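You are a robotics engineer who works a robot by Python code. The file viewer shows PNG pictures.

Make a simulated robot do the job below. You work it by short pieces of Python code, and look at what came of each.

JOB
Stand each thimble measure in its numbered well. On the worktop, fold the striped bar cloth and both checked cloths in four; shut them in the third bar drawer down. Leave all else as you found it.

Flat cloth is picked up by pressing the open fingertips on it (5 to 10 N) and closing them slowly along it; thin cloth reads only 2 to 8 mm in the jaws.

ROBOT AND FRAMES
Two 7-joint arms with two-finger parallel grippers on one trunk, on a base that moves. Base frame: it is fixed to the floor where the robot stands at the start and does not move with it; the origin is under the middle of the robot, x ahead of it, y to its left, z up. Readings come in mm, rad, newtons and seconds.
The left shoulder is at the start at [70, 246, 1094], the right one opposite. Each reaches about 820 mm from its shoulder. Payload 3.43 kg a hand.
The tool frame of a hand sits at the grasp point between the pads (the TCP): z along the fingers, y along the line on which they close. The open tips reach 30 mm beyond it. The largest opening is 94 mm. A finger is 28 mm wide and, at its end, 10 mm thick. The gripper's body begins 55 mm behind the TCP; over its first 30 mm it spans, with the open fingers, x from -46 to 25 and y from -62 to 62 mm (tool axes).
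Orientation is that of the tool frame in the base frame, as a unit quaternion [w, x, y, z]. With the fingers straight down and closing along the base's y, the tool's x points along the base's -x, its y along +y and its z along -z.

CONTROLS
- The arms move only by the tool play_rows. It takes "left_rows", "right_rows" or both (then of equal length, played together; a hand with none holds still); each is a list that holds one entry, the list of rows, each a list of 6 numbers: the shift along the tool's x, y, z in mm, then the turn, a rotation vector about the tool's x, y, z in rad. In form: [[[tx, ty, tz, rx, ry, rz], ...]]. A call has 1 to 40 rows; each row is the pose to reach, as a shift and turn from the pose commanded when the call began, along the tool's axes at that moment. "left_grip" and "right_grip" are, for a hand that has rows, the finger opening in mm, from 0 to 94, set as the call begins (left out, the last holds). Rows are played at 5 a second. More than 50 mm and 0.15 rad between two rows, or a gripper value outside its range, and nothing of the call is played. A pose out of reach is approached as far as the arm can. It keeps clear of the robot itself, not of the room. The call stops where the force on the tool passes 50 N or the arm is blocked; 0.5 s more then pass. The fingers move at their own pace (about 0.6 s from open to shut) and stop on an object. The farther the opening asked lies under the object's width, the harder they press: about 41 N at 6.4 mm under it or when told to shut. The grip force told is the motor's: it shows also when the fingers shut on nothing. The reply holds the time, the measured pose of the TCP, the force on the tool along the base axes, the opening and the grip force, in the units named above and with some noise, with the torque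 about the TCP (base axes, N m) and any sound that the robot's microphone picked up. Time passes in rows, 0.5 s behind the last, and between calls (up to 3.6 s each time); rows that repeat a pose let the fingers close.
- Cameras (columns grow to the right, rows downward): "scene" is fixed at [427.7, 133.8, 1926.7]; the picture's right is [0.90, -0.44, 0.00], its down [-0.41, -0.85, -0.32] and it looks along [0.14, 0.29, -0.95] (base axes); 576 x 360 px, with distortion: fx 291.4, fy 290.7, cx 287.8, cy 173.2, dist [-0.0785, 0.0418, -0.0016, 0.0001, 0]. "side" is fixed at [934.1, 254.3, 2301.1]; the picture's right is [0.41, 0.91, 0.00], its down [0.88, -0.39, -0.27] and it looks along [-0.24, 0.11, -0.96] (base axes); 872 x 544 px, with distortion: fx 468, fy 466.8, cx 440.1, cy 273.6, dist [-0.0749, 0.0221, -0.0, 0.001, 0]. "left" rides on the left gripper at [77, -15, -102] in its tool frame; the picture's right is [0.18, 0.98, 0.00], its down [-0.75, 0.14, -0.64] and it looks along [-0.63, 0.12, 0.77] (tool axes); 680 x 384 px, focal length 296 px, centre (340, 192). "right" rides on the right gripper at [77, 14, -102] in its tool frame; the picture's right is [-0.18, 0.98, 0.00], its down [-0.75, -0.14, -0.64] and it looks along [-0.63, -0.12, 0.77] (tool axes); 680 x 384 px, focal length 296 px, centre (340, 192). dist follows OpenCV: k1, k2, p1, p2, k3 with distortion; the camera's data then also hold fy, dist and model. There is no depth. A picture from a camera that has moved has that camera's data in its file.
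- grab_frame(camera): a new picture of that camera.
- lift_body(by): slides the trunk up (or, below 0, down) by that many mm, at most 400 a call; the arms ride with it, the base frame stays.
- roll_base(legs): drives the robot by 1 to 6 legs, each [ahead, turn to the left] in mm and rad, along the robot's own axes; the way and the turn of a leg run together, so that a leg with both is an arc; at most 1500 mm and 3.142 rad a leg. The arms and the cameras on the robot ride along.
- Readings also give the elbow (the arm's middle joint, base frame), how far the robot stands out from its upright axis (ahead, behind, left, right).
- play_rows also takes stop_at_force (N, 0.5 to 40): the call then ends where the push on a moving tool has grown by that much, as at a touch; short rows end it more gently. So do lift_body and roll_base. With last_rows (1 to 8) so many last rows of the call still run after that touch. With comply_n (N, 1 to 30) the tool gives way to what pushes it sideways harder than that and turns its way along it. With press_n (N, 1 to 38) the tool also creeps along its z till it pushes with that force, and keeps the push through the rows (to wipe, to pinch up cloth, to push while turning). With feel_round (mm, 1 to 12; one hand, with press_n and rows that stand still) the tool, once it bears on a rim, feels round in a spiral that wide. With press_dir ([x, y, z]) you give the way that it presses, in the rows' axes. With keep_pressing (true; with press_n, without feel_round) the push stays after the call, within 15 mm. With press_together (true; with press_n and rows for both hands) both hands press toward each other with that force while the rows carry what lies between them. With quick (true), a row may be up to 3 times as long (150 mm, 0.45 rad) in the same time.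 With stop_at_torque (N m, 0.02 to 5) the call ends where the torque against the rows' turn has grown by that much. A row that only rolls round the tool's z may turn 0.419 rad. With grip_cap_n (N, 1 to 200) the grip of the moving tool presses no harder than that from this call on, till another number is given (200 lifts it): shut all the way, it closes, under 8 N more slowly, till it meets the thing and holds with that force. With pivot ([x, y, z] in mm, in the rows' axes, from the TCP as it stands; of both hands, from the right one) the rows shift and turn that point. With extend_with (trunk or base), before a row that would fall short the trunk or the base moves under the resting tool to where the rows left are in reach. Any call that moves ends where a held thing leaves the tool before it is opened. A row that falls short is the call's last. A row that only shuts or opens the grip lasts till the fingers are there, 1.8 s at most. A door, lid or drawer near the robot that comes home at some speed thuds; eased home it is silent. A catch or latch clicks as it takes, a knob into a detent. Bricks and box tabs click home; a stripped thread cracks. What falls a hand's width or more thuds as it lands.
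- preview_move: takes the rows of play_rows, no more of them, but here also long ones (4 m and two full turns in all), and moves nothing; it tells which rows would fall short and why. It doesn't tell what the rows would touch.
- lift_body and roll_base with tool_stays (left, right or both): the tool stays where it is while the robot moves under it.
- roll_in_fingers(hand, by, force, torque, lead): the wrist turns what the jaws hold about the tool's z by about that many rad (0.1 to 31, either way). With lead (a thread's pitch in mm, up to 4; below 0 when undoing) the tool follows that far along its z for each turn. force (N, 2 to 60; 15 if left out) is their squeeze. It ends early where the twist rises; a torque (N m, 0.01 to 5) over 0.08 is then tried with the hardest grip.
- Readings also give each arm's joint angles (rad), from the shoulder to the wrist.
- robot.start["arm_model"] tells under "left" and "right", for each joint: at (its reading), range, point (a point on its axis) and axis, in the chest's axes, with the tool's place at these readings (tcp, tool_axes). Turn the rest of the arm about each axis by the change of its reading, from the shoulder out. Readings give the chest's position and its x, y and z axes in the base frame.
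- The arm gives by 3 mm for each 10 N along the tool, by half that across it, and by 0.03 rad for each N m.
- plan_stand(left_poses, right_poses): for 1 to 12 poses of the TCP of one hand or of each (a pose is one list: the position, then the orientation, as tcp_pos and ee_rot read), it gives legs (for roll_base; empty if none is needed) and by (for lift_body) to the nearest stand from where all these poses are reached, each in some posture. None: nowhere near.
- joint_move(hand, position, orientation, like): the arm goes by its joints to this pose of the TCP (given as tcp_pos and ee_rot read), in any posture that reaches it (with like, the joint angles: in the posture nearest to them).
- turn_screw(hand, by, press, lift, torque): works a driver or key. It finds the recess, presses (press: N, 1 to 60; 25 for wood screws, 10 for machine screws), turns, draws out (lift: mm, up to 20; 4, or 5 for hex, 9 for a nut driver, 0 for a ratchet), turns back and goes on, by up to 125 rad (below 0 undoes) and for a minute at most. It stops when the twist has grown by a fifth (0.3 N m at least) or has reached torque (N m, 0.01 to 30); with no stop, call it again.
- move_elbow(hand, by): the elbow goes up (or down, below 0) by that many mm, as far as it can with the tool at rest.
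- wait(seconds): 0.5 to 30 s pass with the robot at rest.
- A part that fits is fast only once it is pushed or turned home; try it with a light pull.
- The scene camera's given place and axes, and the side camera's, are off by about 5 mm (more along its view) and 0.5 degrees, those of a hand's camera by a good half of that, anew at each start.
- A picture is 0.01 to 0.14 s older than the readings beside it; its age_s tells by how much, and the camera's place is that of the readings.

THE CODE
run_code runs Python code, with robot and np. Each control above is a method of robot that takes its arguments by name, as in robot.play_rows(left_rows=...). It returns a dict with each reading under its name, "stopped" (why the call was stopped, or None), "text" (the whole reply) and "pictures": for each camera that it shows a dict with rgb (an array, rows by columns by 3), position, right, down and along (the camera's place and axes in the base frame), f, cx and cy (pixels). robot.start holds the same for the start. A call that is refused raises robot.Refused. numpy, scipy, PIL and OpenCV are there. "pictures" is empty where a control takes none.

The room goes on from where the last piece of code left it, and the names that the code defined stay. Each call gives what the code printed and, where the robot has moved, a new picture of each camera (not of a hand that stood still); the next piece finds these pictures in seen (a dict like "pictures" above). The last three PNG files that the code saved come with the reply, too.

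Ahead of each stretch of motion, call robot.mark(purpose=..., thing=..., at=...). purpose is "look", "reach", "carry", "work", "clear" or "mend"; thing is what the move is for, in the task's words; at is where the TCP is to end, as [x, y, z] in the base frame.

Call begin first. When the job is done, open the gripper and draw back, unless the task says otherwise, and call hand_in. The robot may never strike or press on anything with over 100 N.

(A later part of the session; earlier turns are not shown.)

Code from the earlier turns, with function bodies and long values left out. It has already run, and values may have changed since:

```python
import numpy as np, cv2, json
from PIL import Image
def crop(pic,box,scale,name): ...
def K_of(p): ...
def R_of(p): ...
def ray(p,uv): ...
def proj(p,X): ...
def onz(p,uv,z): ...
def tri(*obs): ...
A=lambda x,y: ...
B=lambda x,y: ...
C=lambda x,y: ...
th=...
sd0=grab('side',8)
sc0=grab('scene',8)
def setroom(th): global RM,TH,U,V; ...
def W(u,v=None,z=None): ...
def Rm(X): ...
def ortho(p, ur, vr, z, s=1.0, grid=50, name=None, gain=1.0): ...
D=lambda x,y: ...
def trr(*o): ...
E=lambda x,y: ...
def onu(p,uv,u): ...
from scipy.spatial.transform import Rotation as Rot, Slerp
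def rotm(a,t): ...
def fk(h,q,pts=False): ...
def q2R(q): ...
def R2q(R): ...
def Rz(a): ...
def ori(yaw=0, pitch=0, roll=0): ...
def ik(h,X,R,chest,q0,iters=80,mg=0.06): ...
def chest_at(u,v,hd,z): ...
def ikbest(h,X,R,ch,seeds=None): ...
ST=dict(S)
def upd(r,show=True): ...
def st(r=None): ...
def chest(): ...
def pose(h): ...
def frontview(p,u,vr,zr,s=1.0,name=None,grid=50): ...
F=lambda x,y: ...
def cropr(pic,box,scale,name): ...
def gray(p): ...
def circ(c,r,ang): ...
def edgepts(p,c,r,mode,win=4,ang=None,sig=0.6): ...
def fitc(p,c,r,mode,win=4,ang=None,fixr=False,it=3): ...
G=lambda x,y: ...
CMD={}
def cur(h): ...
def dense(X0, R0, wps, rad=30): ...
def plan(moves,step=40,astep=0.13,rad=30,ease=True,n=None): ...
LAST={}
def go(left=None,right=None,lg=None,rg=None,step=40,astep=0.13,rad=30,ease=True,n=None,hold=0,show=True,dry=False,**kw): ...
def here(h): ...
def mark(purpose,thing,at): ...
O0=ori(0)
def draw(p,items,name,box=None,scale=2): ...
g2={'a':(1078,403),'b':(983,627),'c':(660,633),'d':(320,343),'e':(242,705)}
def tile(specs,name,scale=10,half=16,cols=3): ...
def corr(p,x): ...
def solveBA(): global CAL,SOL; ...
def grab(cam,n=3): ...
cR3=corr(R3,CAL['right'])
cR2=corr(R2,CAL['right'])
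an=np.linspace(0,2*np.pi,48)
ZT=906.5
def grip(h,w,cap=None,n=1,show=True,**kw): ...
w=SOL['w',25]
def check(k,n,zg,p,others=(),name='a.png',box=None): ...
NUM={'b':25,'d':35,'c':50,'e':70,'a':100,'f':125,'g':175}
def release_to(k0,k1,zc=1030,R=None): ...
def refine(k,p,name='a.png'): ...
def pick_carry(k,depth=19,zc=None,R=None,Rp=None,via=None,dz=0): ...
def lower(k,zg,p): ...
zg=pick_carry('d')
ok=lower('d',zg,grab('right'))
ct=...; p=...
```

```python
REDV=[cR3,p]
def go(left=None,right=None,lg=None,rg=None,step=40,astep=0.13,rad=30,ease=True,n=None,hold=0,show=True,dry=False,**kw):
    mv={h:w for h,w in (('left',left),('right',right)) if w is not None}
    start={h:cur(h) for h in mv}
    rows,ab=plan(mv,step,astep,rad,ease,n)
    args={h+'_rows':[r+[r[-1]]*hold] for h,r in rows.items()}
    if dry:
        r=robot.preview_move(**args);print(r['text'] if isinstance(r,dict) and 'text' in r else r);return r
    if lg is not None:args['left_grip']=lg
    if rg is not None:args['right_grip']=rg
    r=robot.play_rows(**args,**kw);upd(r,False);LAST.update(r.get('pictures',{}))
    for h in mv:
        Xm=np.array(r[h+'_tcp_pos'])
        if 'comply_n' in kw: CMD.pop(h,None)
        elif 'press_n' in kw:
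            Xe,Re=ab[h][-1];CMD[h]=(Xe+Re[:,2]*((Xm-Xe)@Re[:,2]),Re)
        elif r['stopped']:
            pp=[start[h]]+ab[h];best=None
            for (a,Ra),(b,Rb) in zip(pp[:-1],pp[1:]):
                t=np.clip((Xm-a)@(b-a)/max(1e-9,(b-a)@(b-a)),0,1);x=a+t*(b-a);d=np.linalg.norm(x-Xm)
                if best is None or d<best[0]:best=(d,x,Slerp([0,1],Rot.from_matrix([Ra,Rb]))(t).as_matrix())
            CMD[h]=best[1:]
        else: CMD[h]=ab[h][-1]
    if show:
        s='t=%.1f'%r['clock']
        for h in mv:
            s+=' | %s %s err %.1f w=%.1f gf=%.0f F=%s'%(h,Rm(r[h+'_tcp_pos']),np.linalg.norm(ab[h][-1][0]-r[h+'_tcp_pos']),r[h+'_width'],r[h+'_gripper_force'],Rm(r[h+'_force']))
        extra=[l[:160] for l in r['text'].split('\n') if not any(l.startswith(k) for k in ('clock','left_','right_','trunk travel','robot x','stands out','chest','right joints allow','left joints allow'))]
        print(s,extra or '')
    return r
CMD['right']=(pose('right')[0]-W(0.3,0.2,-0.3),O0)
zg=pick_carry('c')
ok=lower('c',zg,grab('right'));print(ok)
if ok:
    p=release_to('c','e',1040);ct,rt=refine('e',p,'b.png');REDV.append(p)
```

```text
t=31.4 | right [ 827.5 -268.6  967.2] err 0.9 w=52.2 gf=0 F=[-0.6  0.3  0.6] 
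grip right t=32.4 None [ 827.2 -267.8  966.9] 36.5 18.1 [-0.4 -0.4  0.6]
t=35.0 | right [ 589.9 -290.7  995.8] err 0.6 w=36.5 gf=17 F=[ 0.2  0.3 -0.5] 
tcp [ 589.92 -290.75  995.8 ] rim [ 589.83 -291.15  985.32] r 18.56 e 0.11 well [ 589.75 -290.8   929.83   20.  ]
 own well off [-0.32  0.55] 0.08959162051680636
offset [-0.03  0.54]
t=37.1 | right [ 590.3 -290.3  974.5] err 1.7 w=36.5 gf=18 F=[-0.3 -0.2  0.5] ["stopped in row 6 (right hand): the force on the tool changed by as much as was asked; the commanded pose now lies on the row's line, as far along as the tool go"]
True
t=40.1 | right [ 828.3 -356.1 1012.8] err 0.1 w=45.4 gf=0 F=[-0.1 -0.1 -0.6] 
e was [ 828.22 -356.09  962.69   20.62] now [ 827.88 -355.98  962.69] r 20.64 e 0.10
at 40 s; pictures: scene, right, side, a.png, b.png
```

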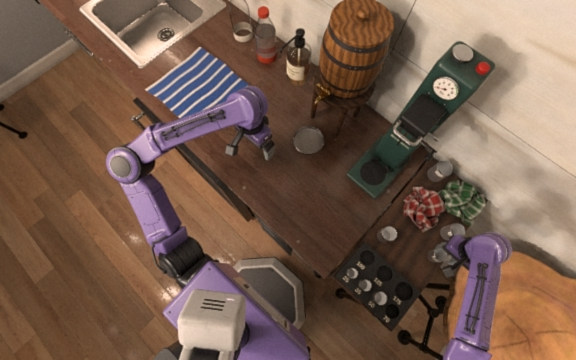

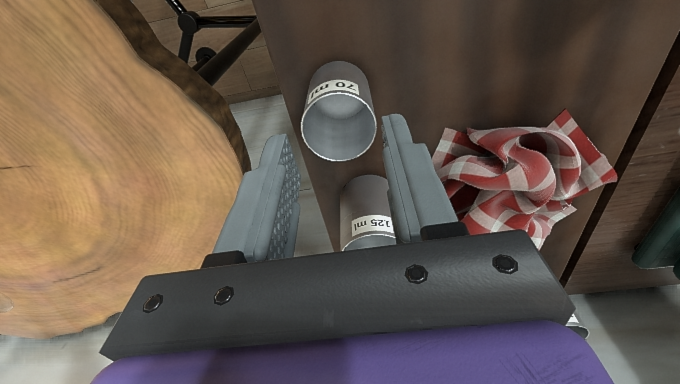

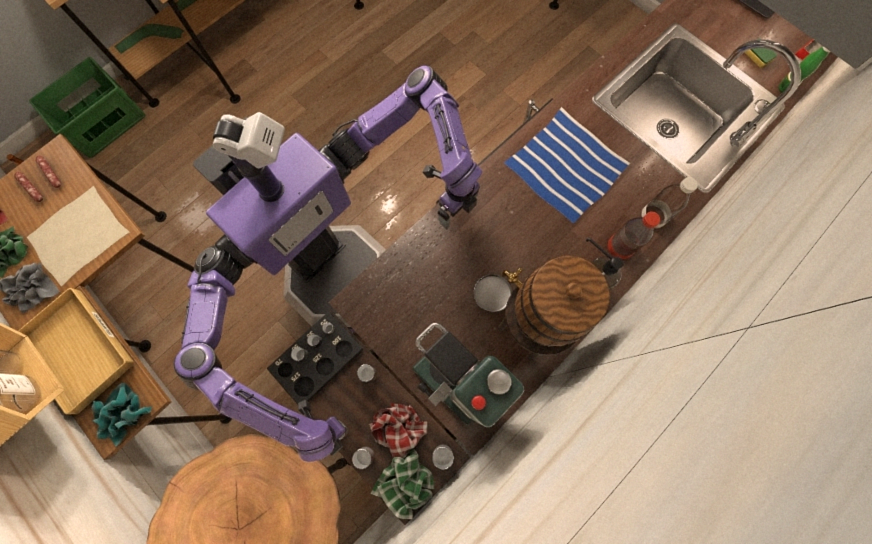

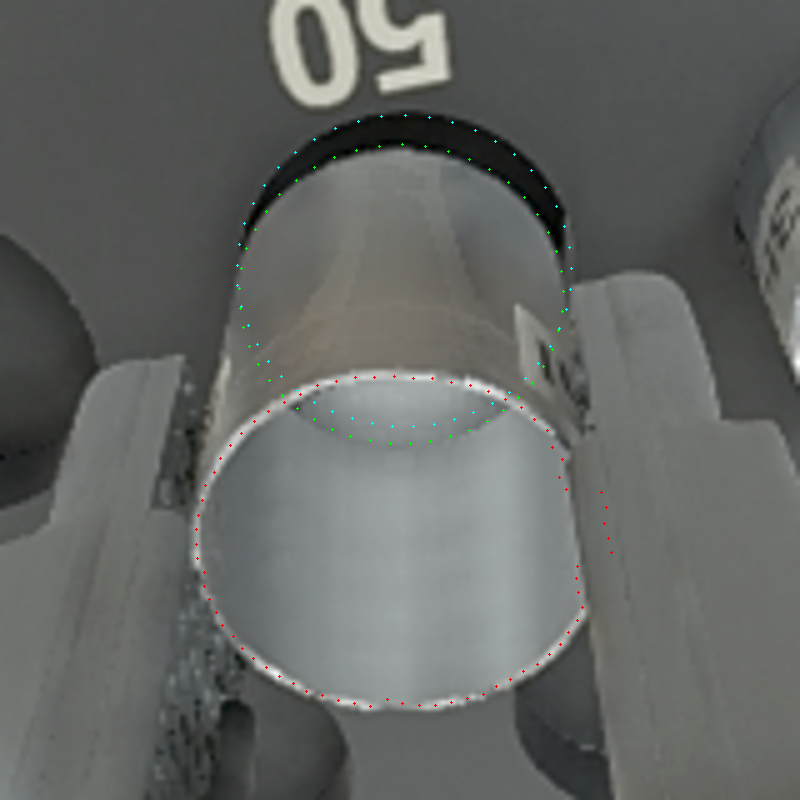

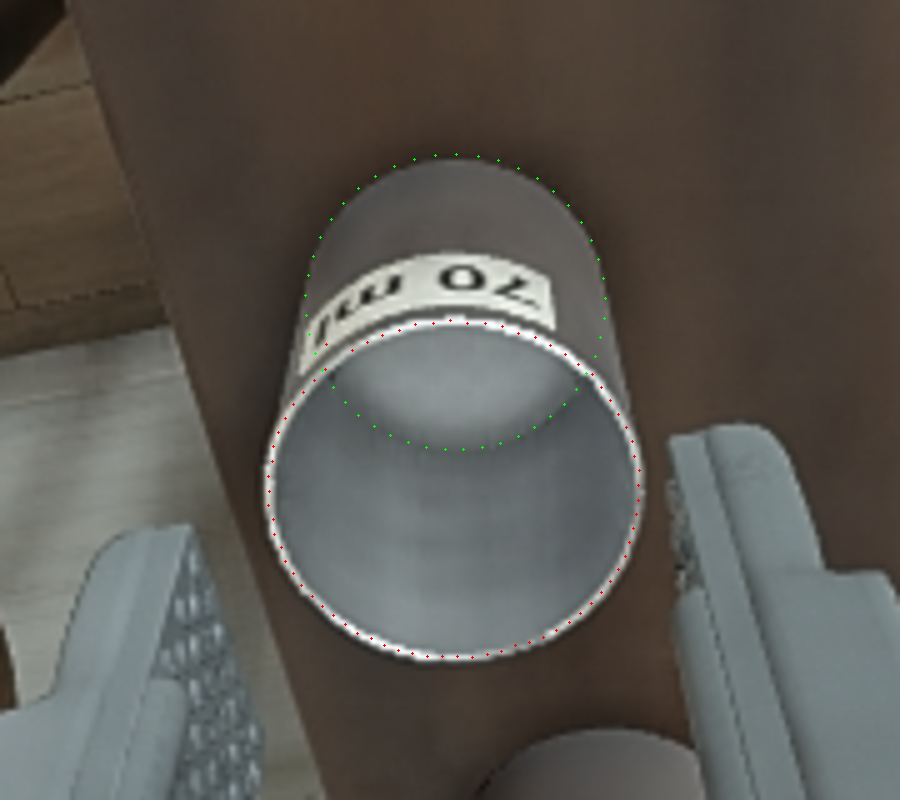

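```python
csd=corr(sd0,CAL['side']);csc=corr(sc0,CAL['scene'])
rows=[]
for z in (920,980,1040):
    rows.append(np.hstack([ortho(q,(560,1000),(-760,-340),z,0.9,50,None,1.0) for q in (csd,csc,cR2,p)]))
Image.fromarray(np.vstack(rows)).save('a.png')
```

```text
at 40 s; pictures: a.png
```

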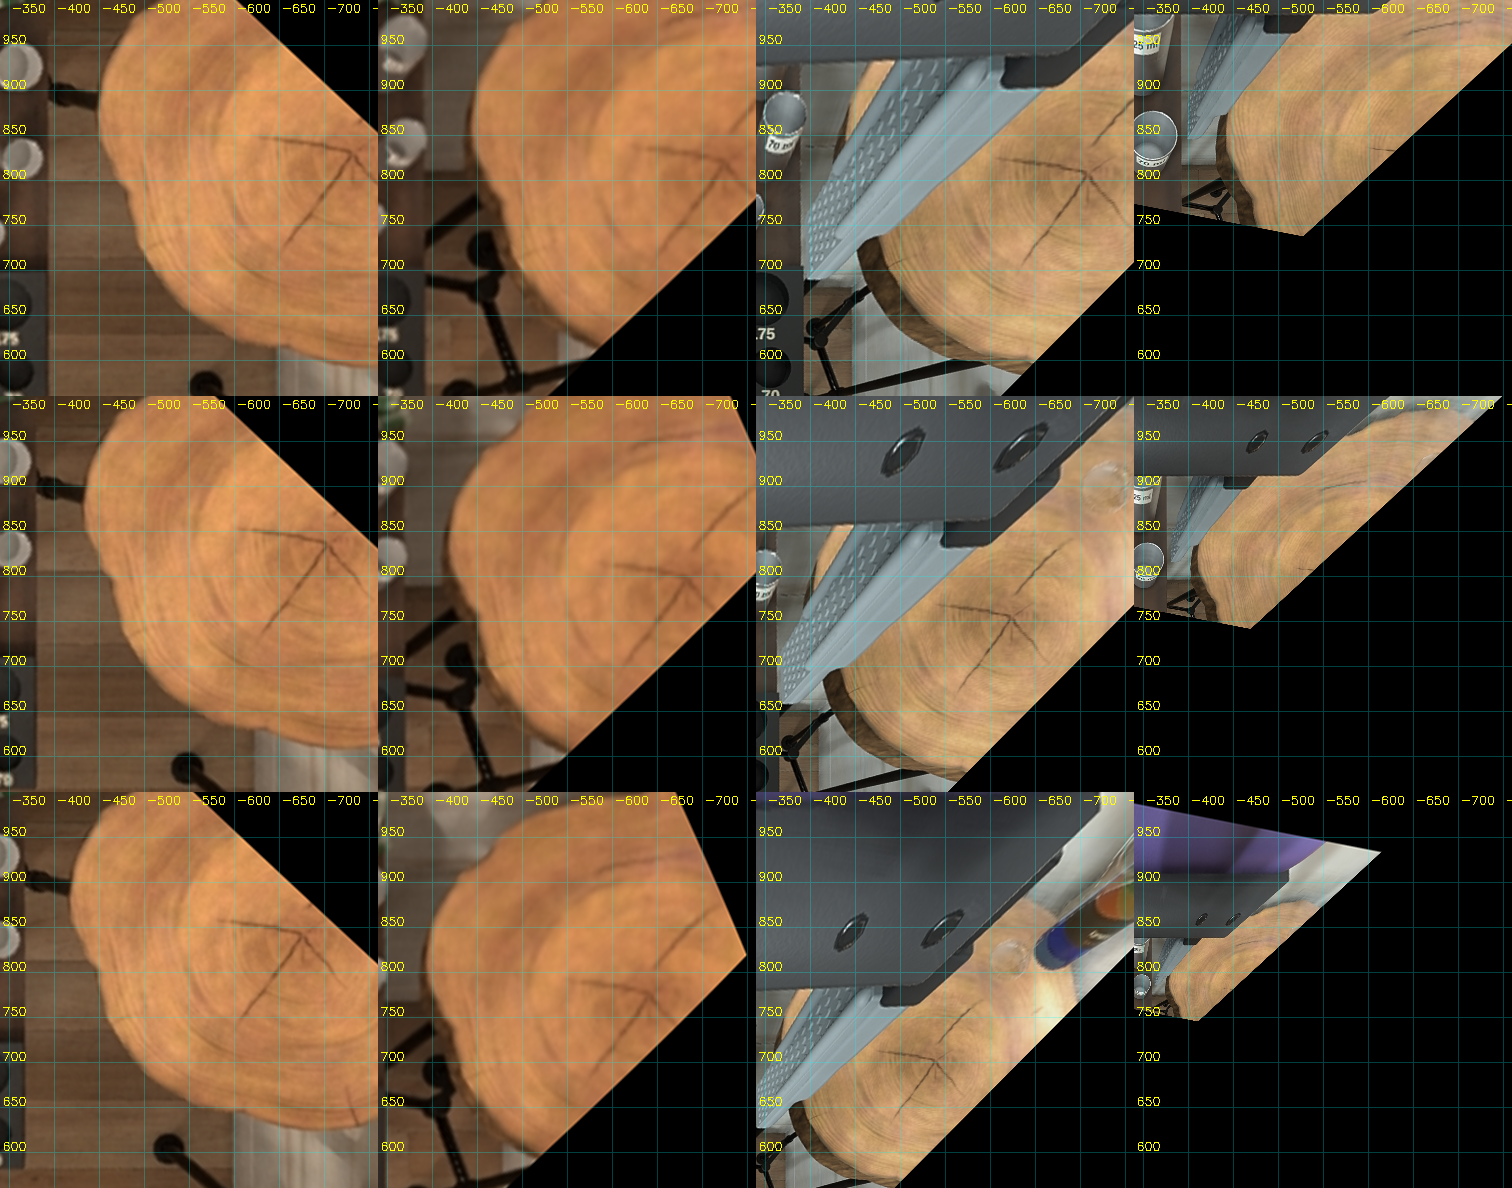

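```python
zg=pick_carry('e')
ok=lower('e',zg,grab('right'));print(ok)
if ok:
    p=release_to('e','a',1045);ct,rt=refine('a',p,'b.png');REDV.append(p)
    print(trr((p,proj(p,W(ct))),(cR2,G(*g2['a']))))
```

```text
t=41.3 | right [ 828.8 -355.9  973.4] err 0.7 w=56.6 gf=0 F=[0.2 0.2 0. ] 
grip right t=42.2 None [ 829.  -355.8  973.7] 41.3 17.3 [0.3 0.1 0. ]
t=44.8 | right [ 590.3 -352.9 1003.6] err 1.0 w=41.3 gf=18 F=[ 0.   0.1 -0.6] 
tcp [ 590.3  -352.85 1003.6 ] rim [ 589.62 -353.28  992.59] r 20.64 e 0.11 well [ 589.91 -352.94  929.76   21.97]
 own well off [-0.45  0.8 ] 0.09909850705866319
offset [0.34 0.54]
t=47.0 | right [ 590.6 -352.6  981.5] err 1.8 w=41.3 gf=18 F=[-0.1 -0.1  0.9] ["stopped in row 6 (right hand): the force on the tool changed by as much as was asked; the commanded pose now lies on the row's line, as far along as the tool go"]
True
t=50.0 | right [ 765.9 -186.9 1019.8] err 0.6 w=50.2 gf=0 F=[-0.1  0.7 -0.4] 
a was [ 765.66 -187.3   970.26   22.97] now [ 765.76 -187.18  970.26] r 23.01 e 0.11
(array([ 766.4, -187. ,  968.2]), [0.5, 0.5])
at 50 s; pictures: scene, right, side, a.png, b.png
```

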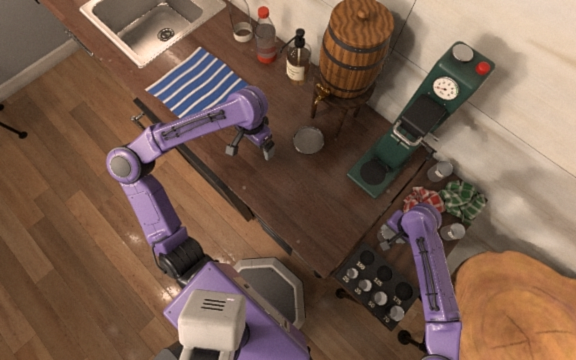

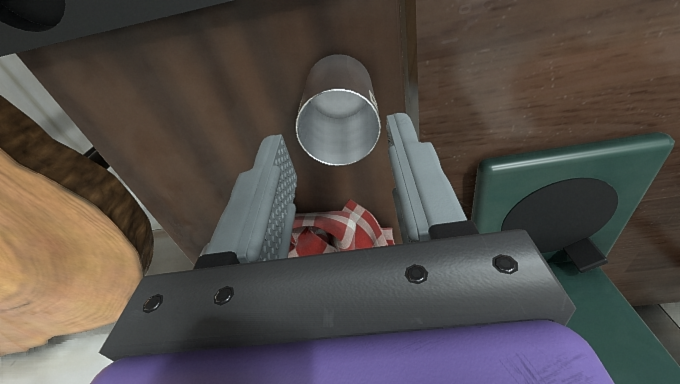

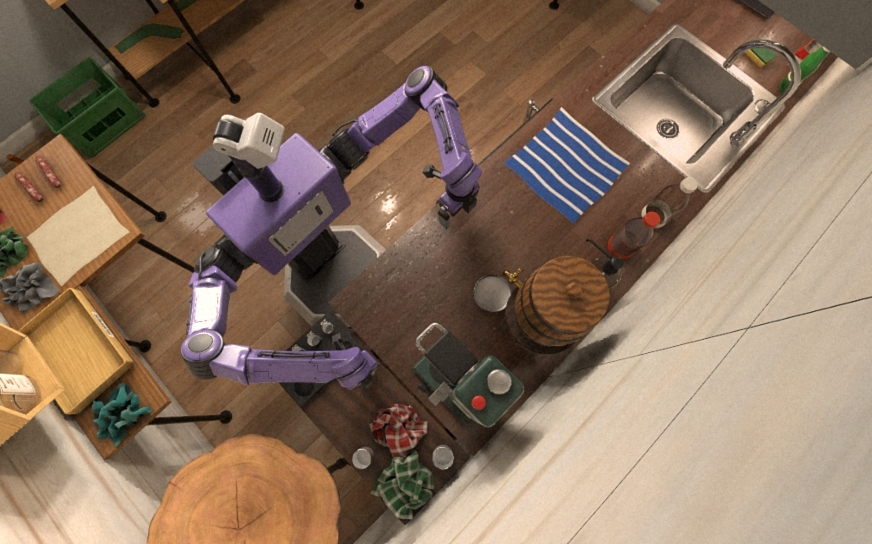

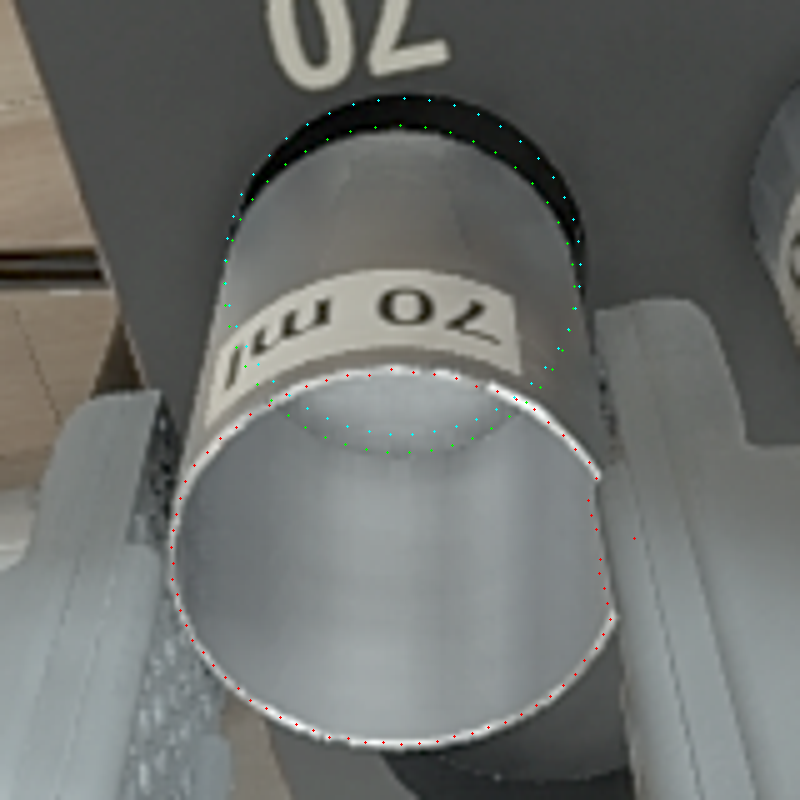

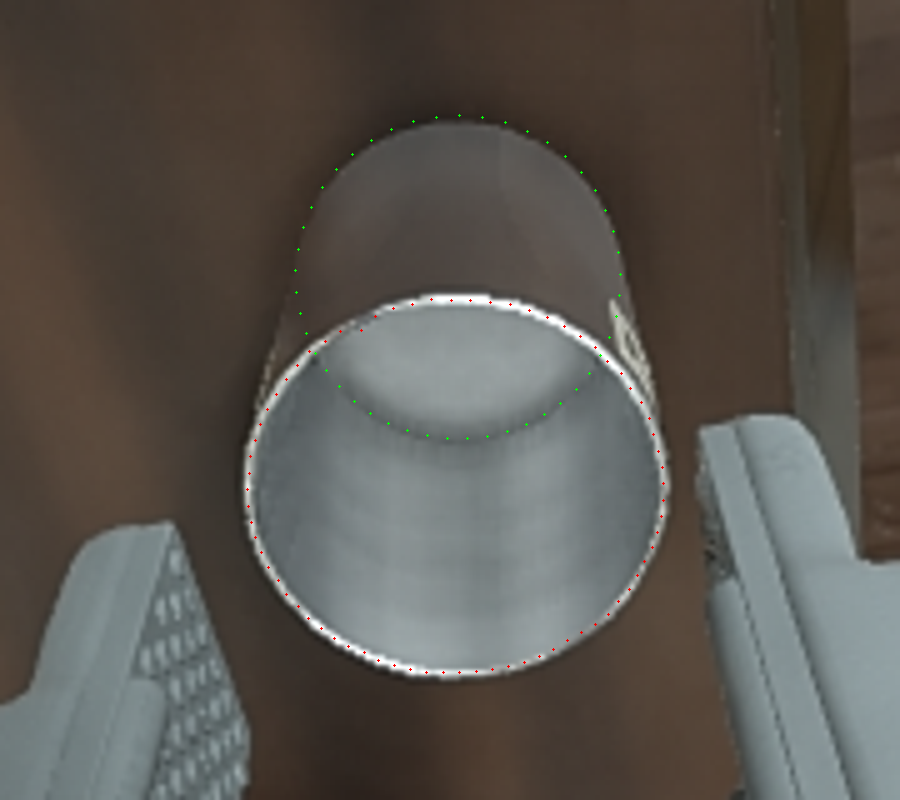

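```python
zg=pick_carry('a',zc=1030)
ok=lower('a',zg,grab('right'));print(ok)
SOL['t','f']=np.r_[SOL['tf'],24.5];SOL['t','g']=np.r_[SOL['tg'],27.5]
def tcp_for(c,R,up=0): return np.array([c[0],c[1],c[2]-11+up])-20*(R[:,2]@RM)
for pt in (10,15,20):
    Rf=ori(-5,pt);c=SOL['t','f'];X=here('right')
    print(pt);go(right=[((X[0],X[1],1055),),(tcp_for(c,Rf,45)+[-30,0,20],Rf),(tcp_for(c,Rf,45),),(tcp_for(c,Rf),)],dry=True)
```

```text
t=51.1 | right [ 766.1 -186.9  981.1] err 0.6 w=61.1 gf=0 F=[-0.3  0.3  0. ] 
grip right t=52.0 None [ 765.7 -187.3  980.7] 45.8 17.5 [0.6 0.5 0.5]
t=53.6 | right [ 664.1 -188.7 1009.8] err 0.8 w=45.8 gf=17 F=[ 0.1  0.2 -1. ] 
tcp [ 664.06 -188.71 1009.8 ] rim [ 663.78 -188.98  999.36] r 23.09 e 0.11 well [ 663.46 -188.52  929.78   24.51]
 own well off [-0.   0.3] 0.07553127831296536
offset [-0.27  0.66]
t=55.2 | right [ 663.8 -187.9  988.7] err 2.1 w=45.8 gf=18 F=[1.5 0.4 3.1] 
True
10
every row is in reach
15
every row is in reach
20
every row is in reach
at 55 s; pictures: scene, right, side, a.png
```

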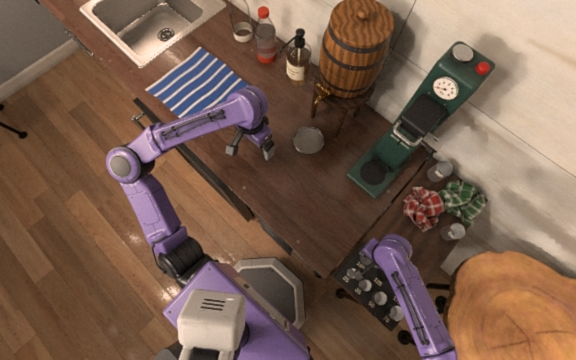

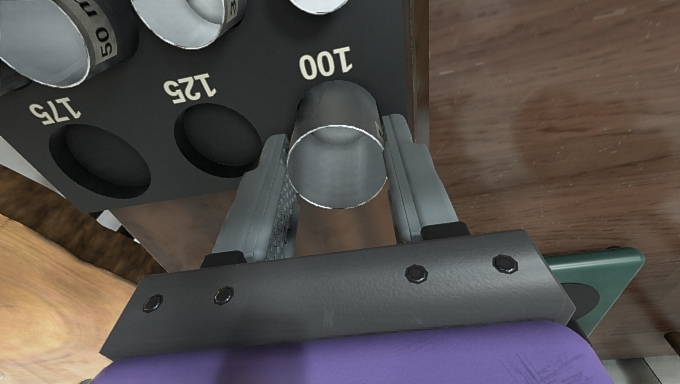

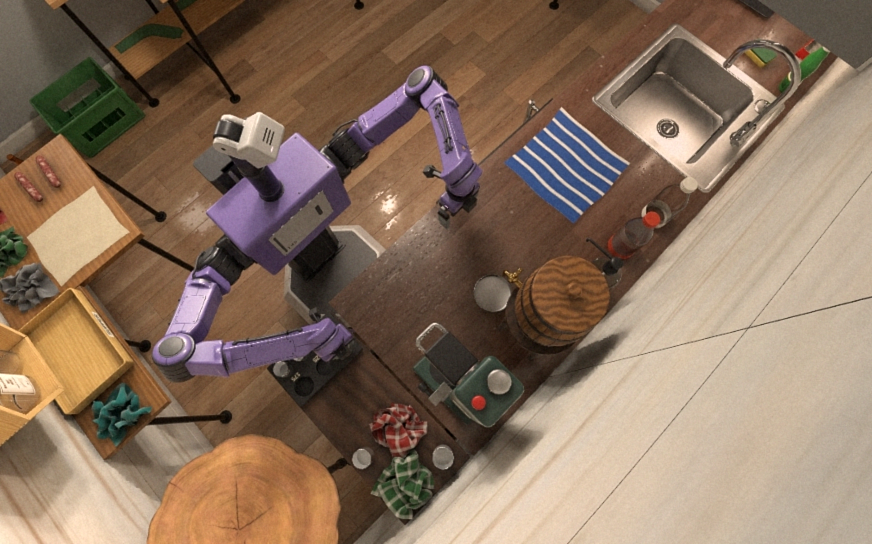

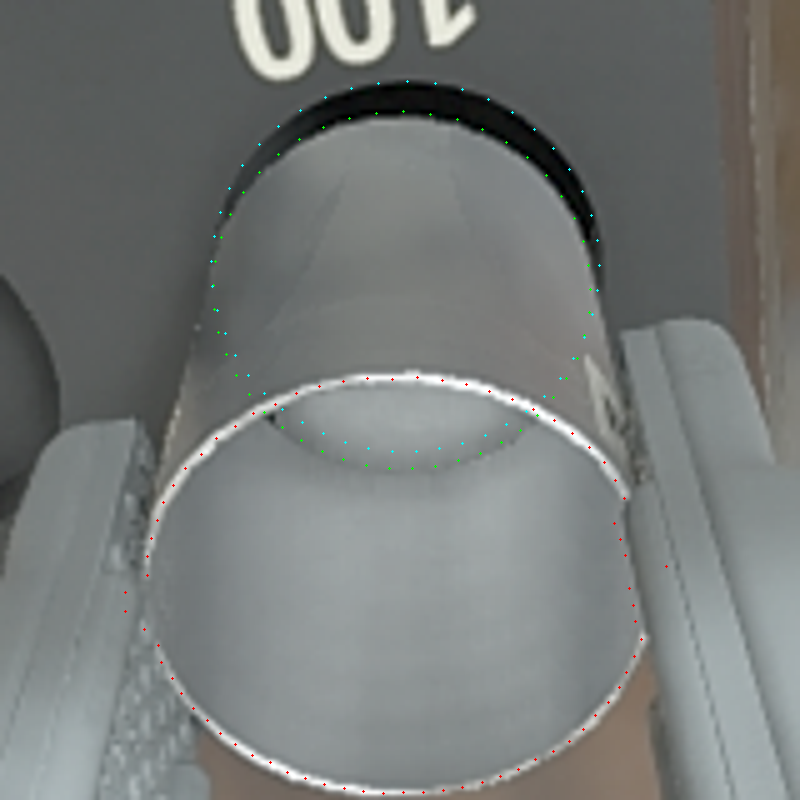

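```python
Rf=ori(0,15);c=SOL['t','f'];X=here('right')
mark('clear','100 ml thimble measure',X);grip('right',ST['right_width']+9,show=False)
mark('reach','125 ml thimble measure',tcp_for(c,Rf,45))
go(right=[((X[0],X[1],1050),),(tcp_for(c,Rf,45)+[-30,0,15],Rf),(tcp_for(c,Rf,45),)])
pf=grab('right');REDV.append(pf)
ct,rt=refine('f',pf)
print(trr((pf,proj(pf,W(ct))),(csd,A(*th['f'][0])),(csc,B(*th['f'][1]))))
```

```text
t=59.2 | right [ 922.3 -348.5 1027.2] err 0.7 w=54.7 gf=0 F=[0.9 0.4 0.5] 
f was [ 927.47 -348.77  974.56   24.5 ] now [ 929.56 -349.29  974.56] r 25.03 e 0.10
(array([ 927.4, -348.6,  976.3]), [0.7, 0.3, 0.7])
at 59 s; pictures: scene, right, side, a.png
```

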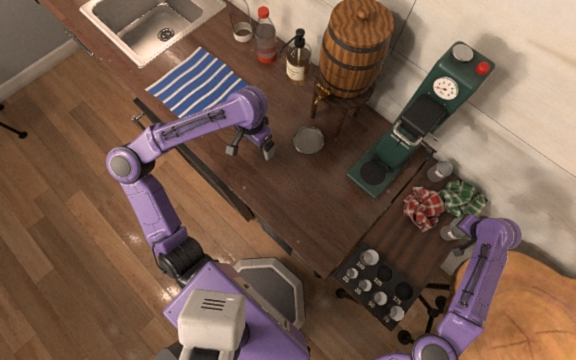

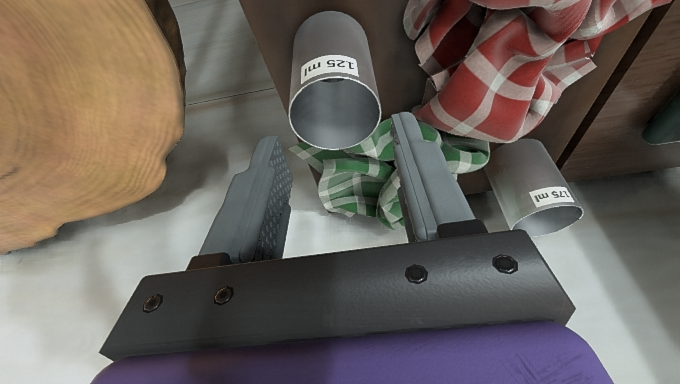

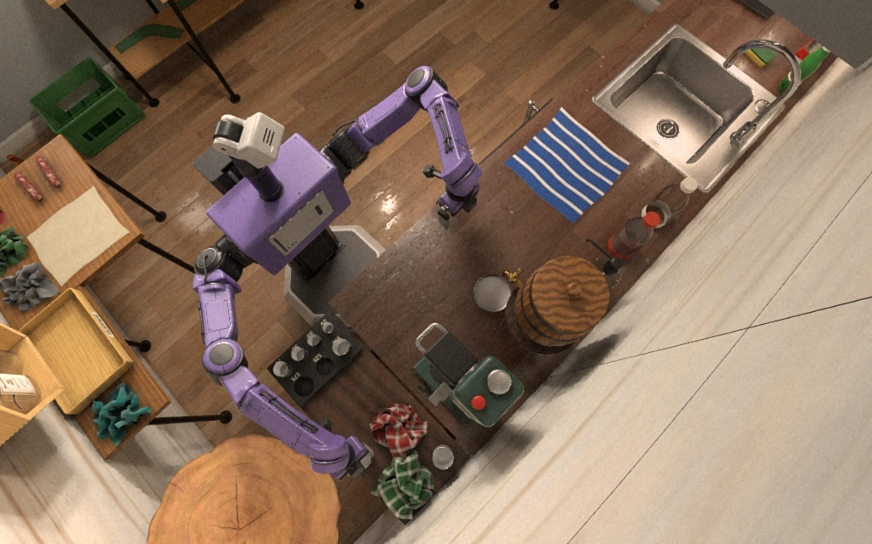

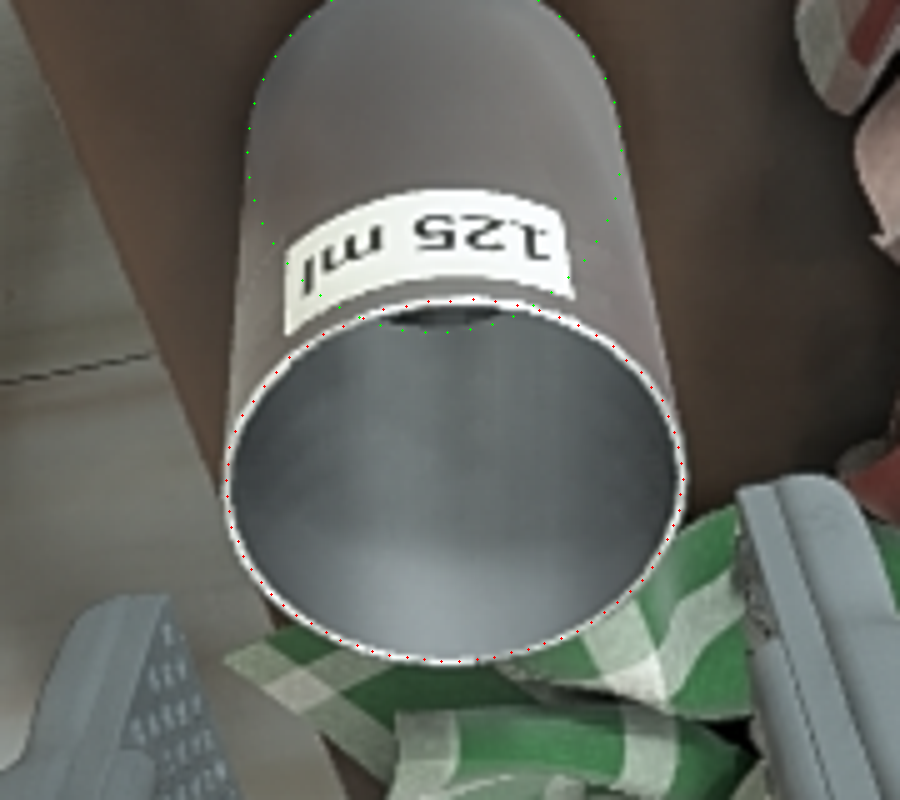

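```python
def fit_z(p,c,r_true,ang=None):
    c=np.array(c[:3],float);o=np.array(p['position'])@RM
    for i in range(3):
        c,r,e,uv=fitc(p,c,r_true,'ridge',win=5 if i==0 else 3,ang=ang);c=o+(c-o)*r_true/r
    return np.r_[c,r_true],e
SOL['t','f'],e=fit_z(pf,SOL['t','f'],24.55);print(SOL['t','f'],e)
def pick_carry2(k,R,yaw2=0,zc=60,via=None):
    c=SOL['t',k];n=NUM[k];w=SOL['w',n];T=tcp_for(c,R);nm='%d ml thimble measure'%n
    mark('reach',nm,T);go(right=[(T,R)],step=20,rg=min(94,2*c[3]+16))
    grip('right',0,cap=20);Xg=pose('right')[0]@RM
    assert abs(ST['right_width']-2*c[3])<2.5
    Q=Rz(np.radians(yaw2));off=Q@(T-np.r_[c[:2],0]);Tp=np.r_[w[:2],0]+off
    mark('carry',nm,Tp+[0,0,8])
    go(right=[(T+[0,0,zc],)]+(via or [])+[(Tp+[0,0,zc],Q@R),(Tp+[0,0,29],)],rad=25)
    return Xg[2]
zg=pick_carry2('f',Rf,zc=55,via=None)
p=grab('right');ct=check('f',125,zg,p,(175,));
```

```text
[ 927.48 -348.96  977.03   24.55] 0.09927841752888789
t=60.6 | right [ 923.1 -348.9  984.9] err 0.9 w=64.6 gf=0 F=[0.9 1.2 0.6] 
grip right t=61.7 None [ 923.  -349.2  984.9] 49.3 17.3 [0.4 1.  0. ]
t=64.3 | right [ 658.6 -262.4 1014.1] err 0.3 w=49.3 gf=17 F=[ 0.8  1.  -0.5] 
tcp [ 658.59 -262.4  1014.1 ] rim [ 663.67 -262.82 1006.23] r 24.58 e 0.10 well [ 663.75 -262.6   929.75   26.02]
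 well 175 off [0.61 0.01] dr 0.13 e 0.10
 own well off [0.44 0.24] 0.06862872676132703
at 64 s; pictures: scene, right, side, a.png
```

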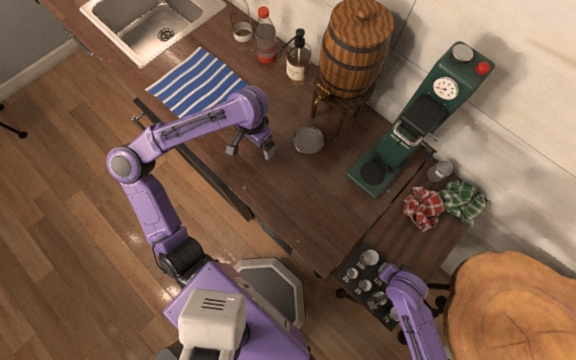

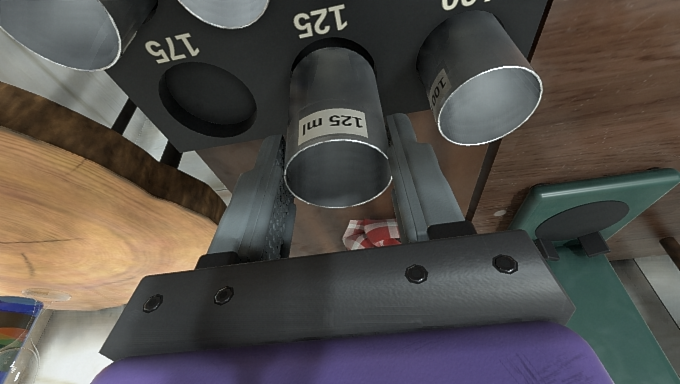

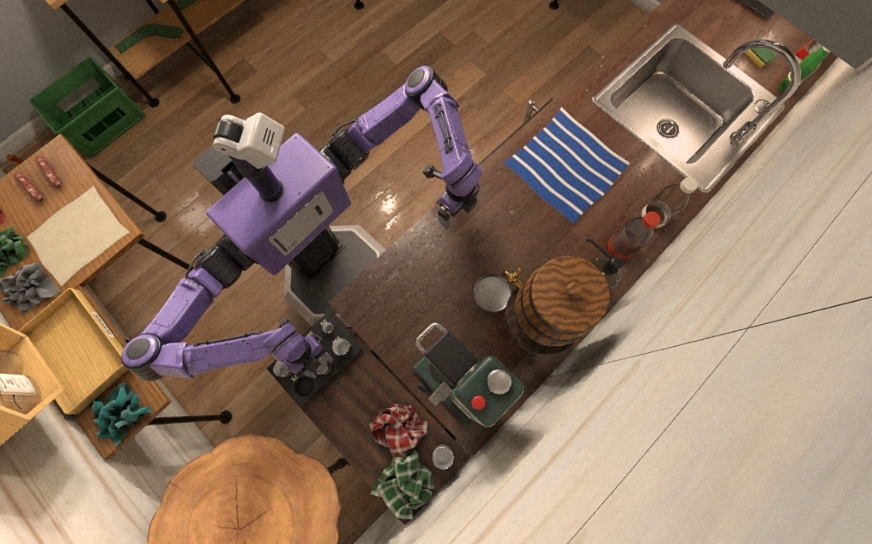

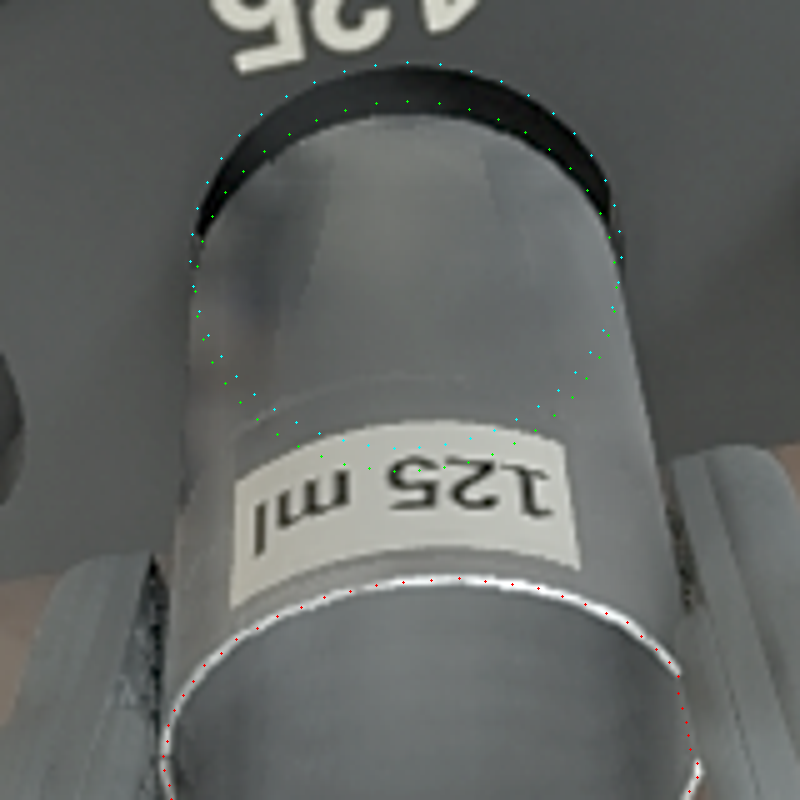

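```python
X=here('right')
go(right=[((X[0]-0.1,X[1]+0.4,X[2]-3),),((X[0]-0.1,X[1]+0.4,zg+6),)],step=4,ease=False,stop_at_force=4,rad=1);print(pose('right')[0][2]-zg)
cropr(REDV[2],(420,90,640,260),6,'a.png')
cropr(pf,(280,0,680,250),4,'b.png')
sd1=grab('side',8);sc1=grab('scene',8)
Image.fromarray(np.hstack([ortho(q,(830,1150),(-430,-130),925,2.6,50,None,1.3) for q in (sd1,sc1)])).save('c.png')
```

```text
t=66.5 | right [ 659.  -261.9  992.5] err 1.7 w=49.3 gf=18 F=[0.8 0.5 1.1] ["stopped in row 6 (right hand): the force on the tool changed by as much as was asked; the commanded pose now lies on the row's line, as far along as the tool go"]
7.600000000000023
at 66 s; pictures: scene, right, side, a.png, b.png, c.png
```

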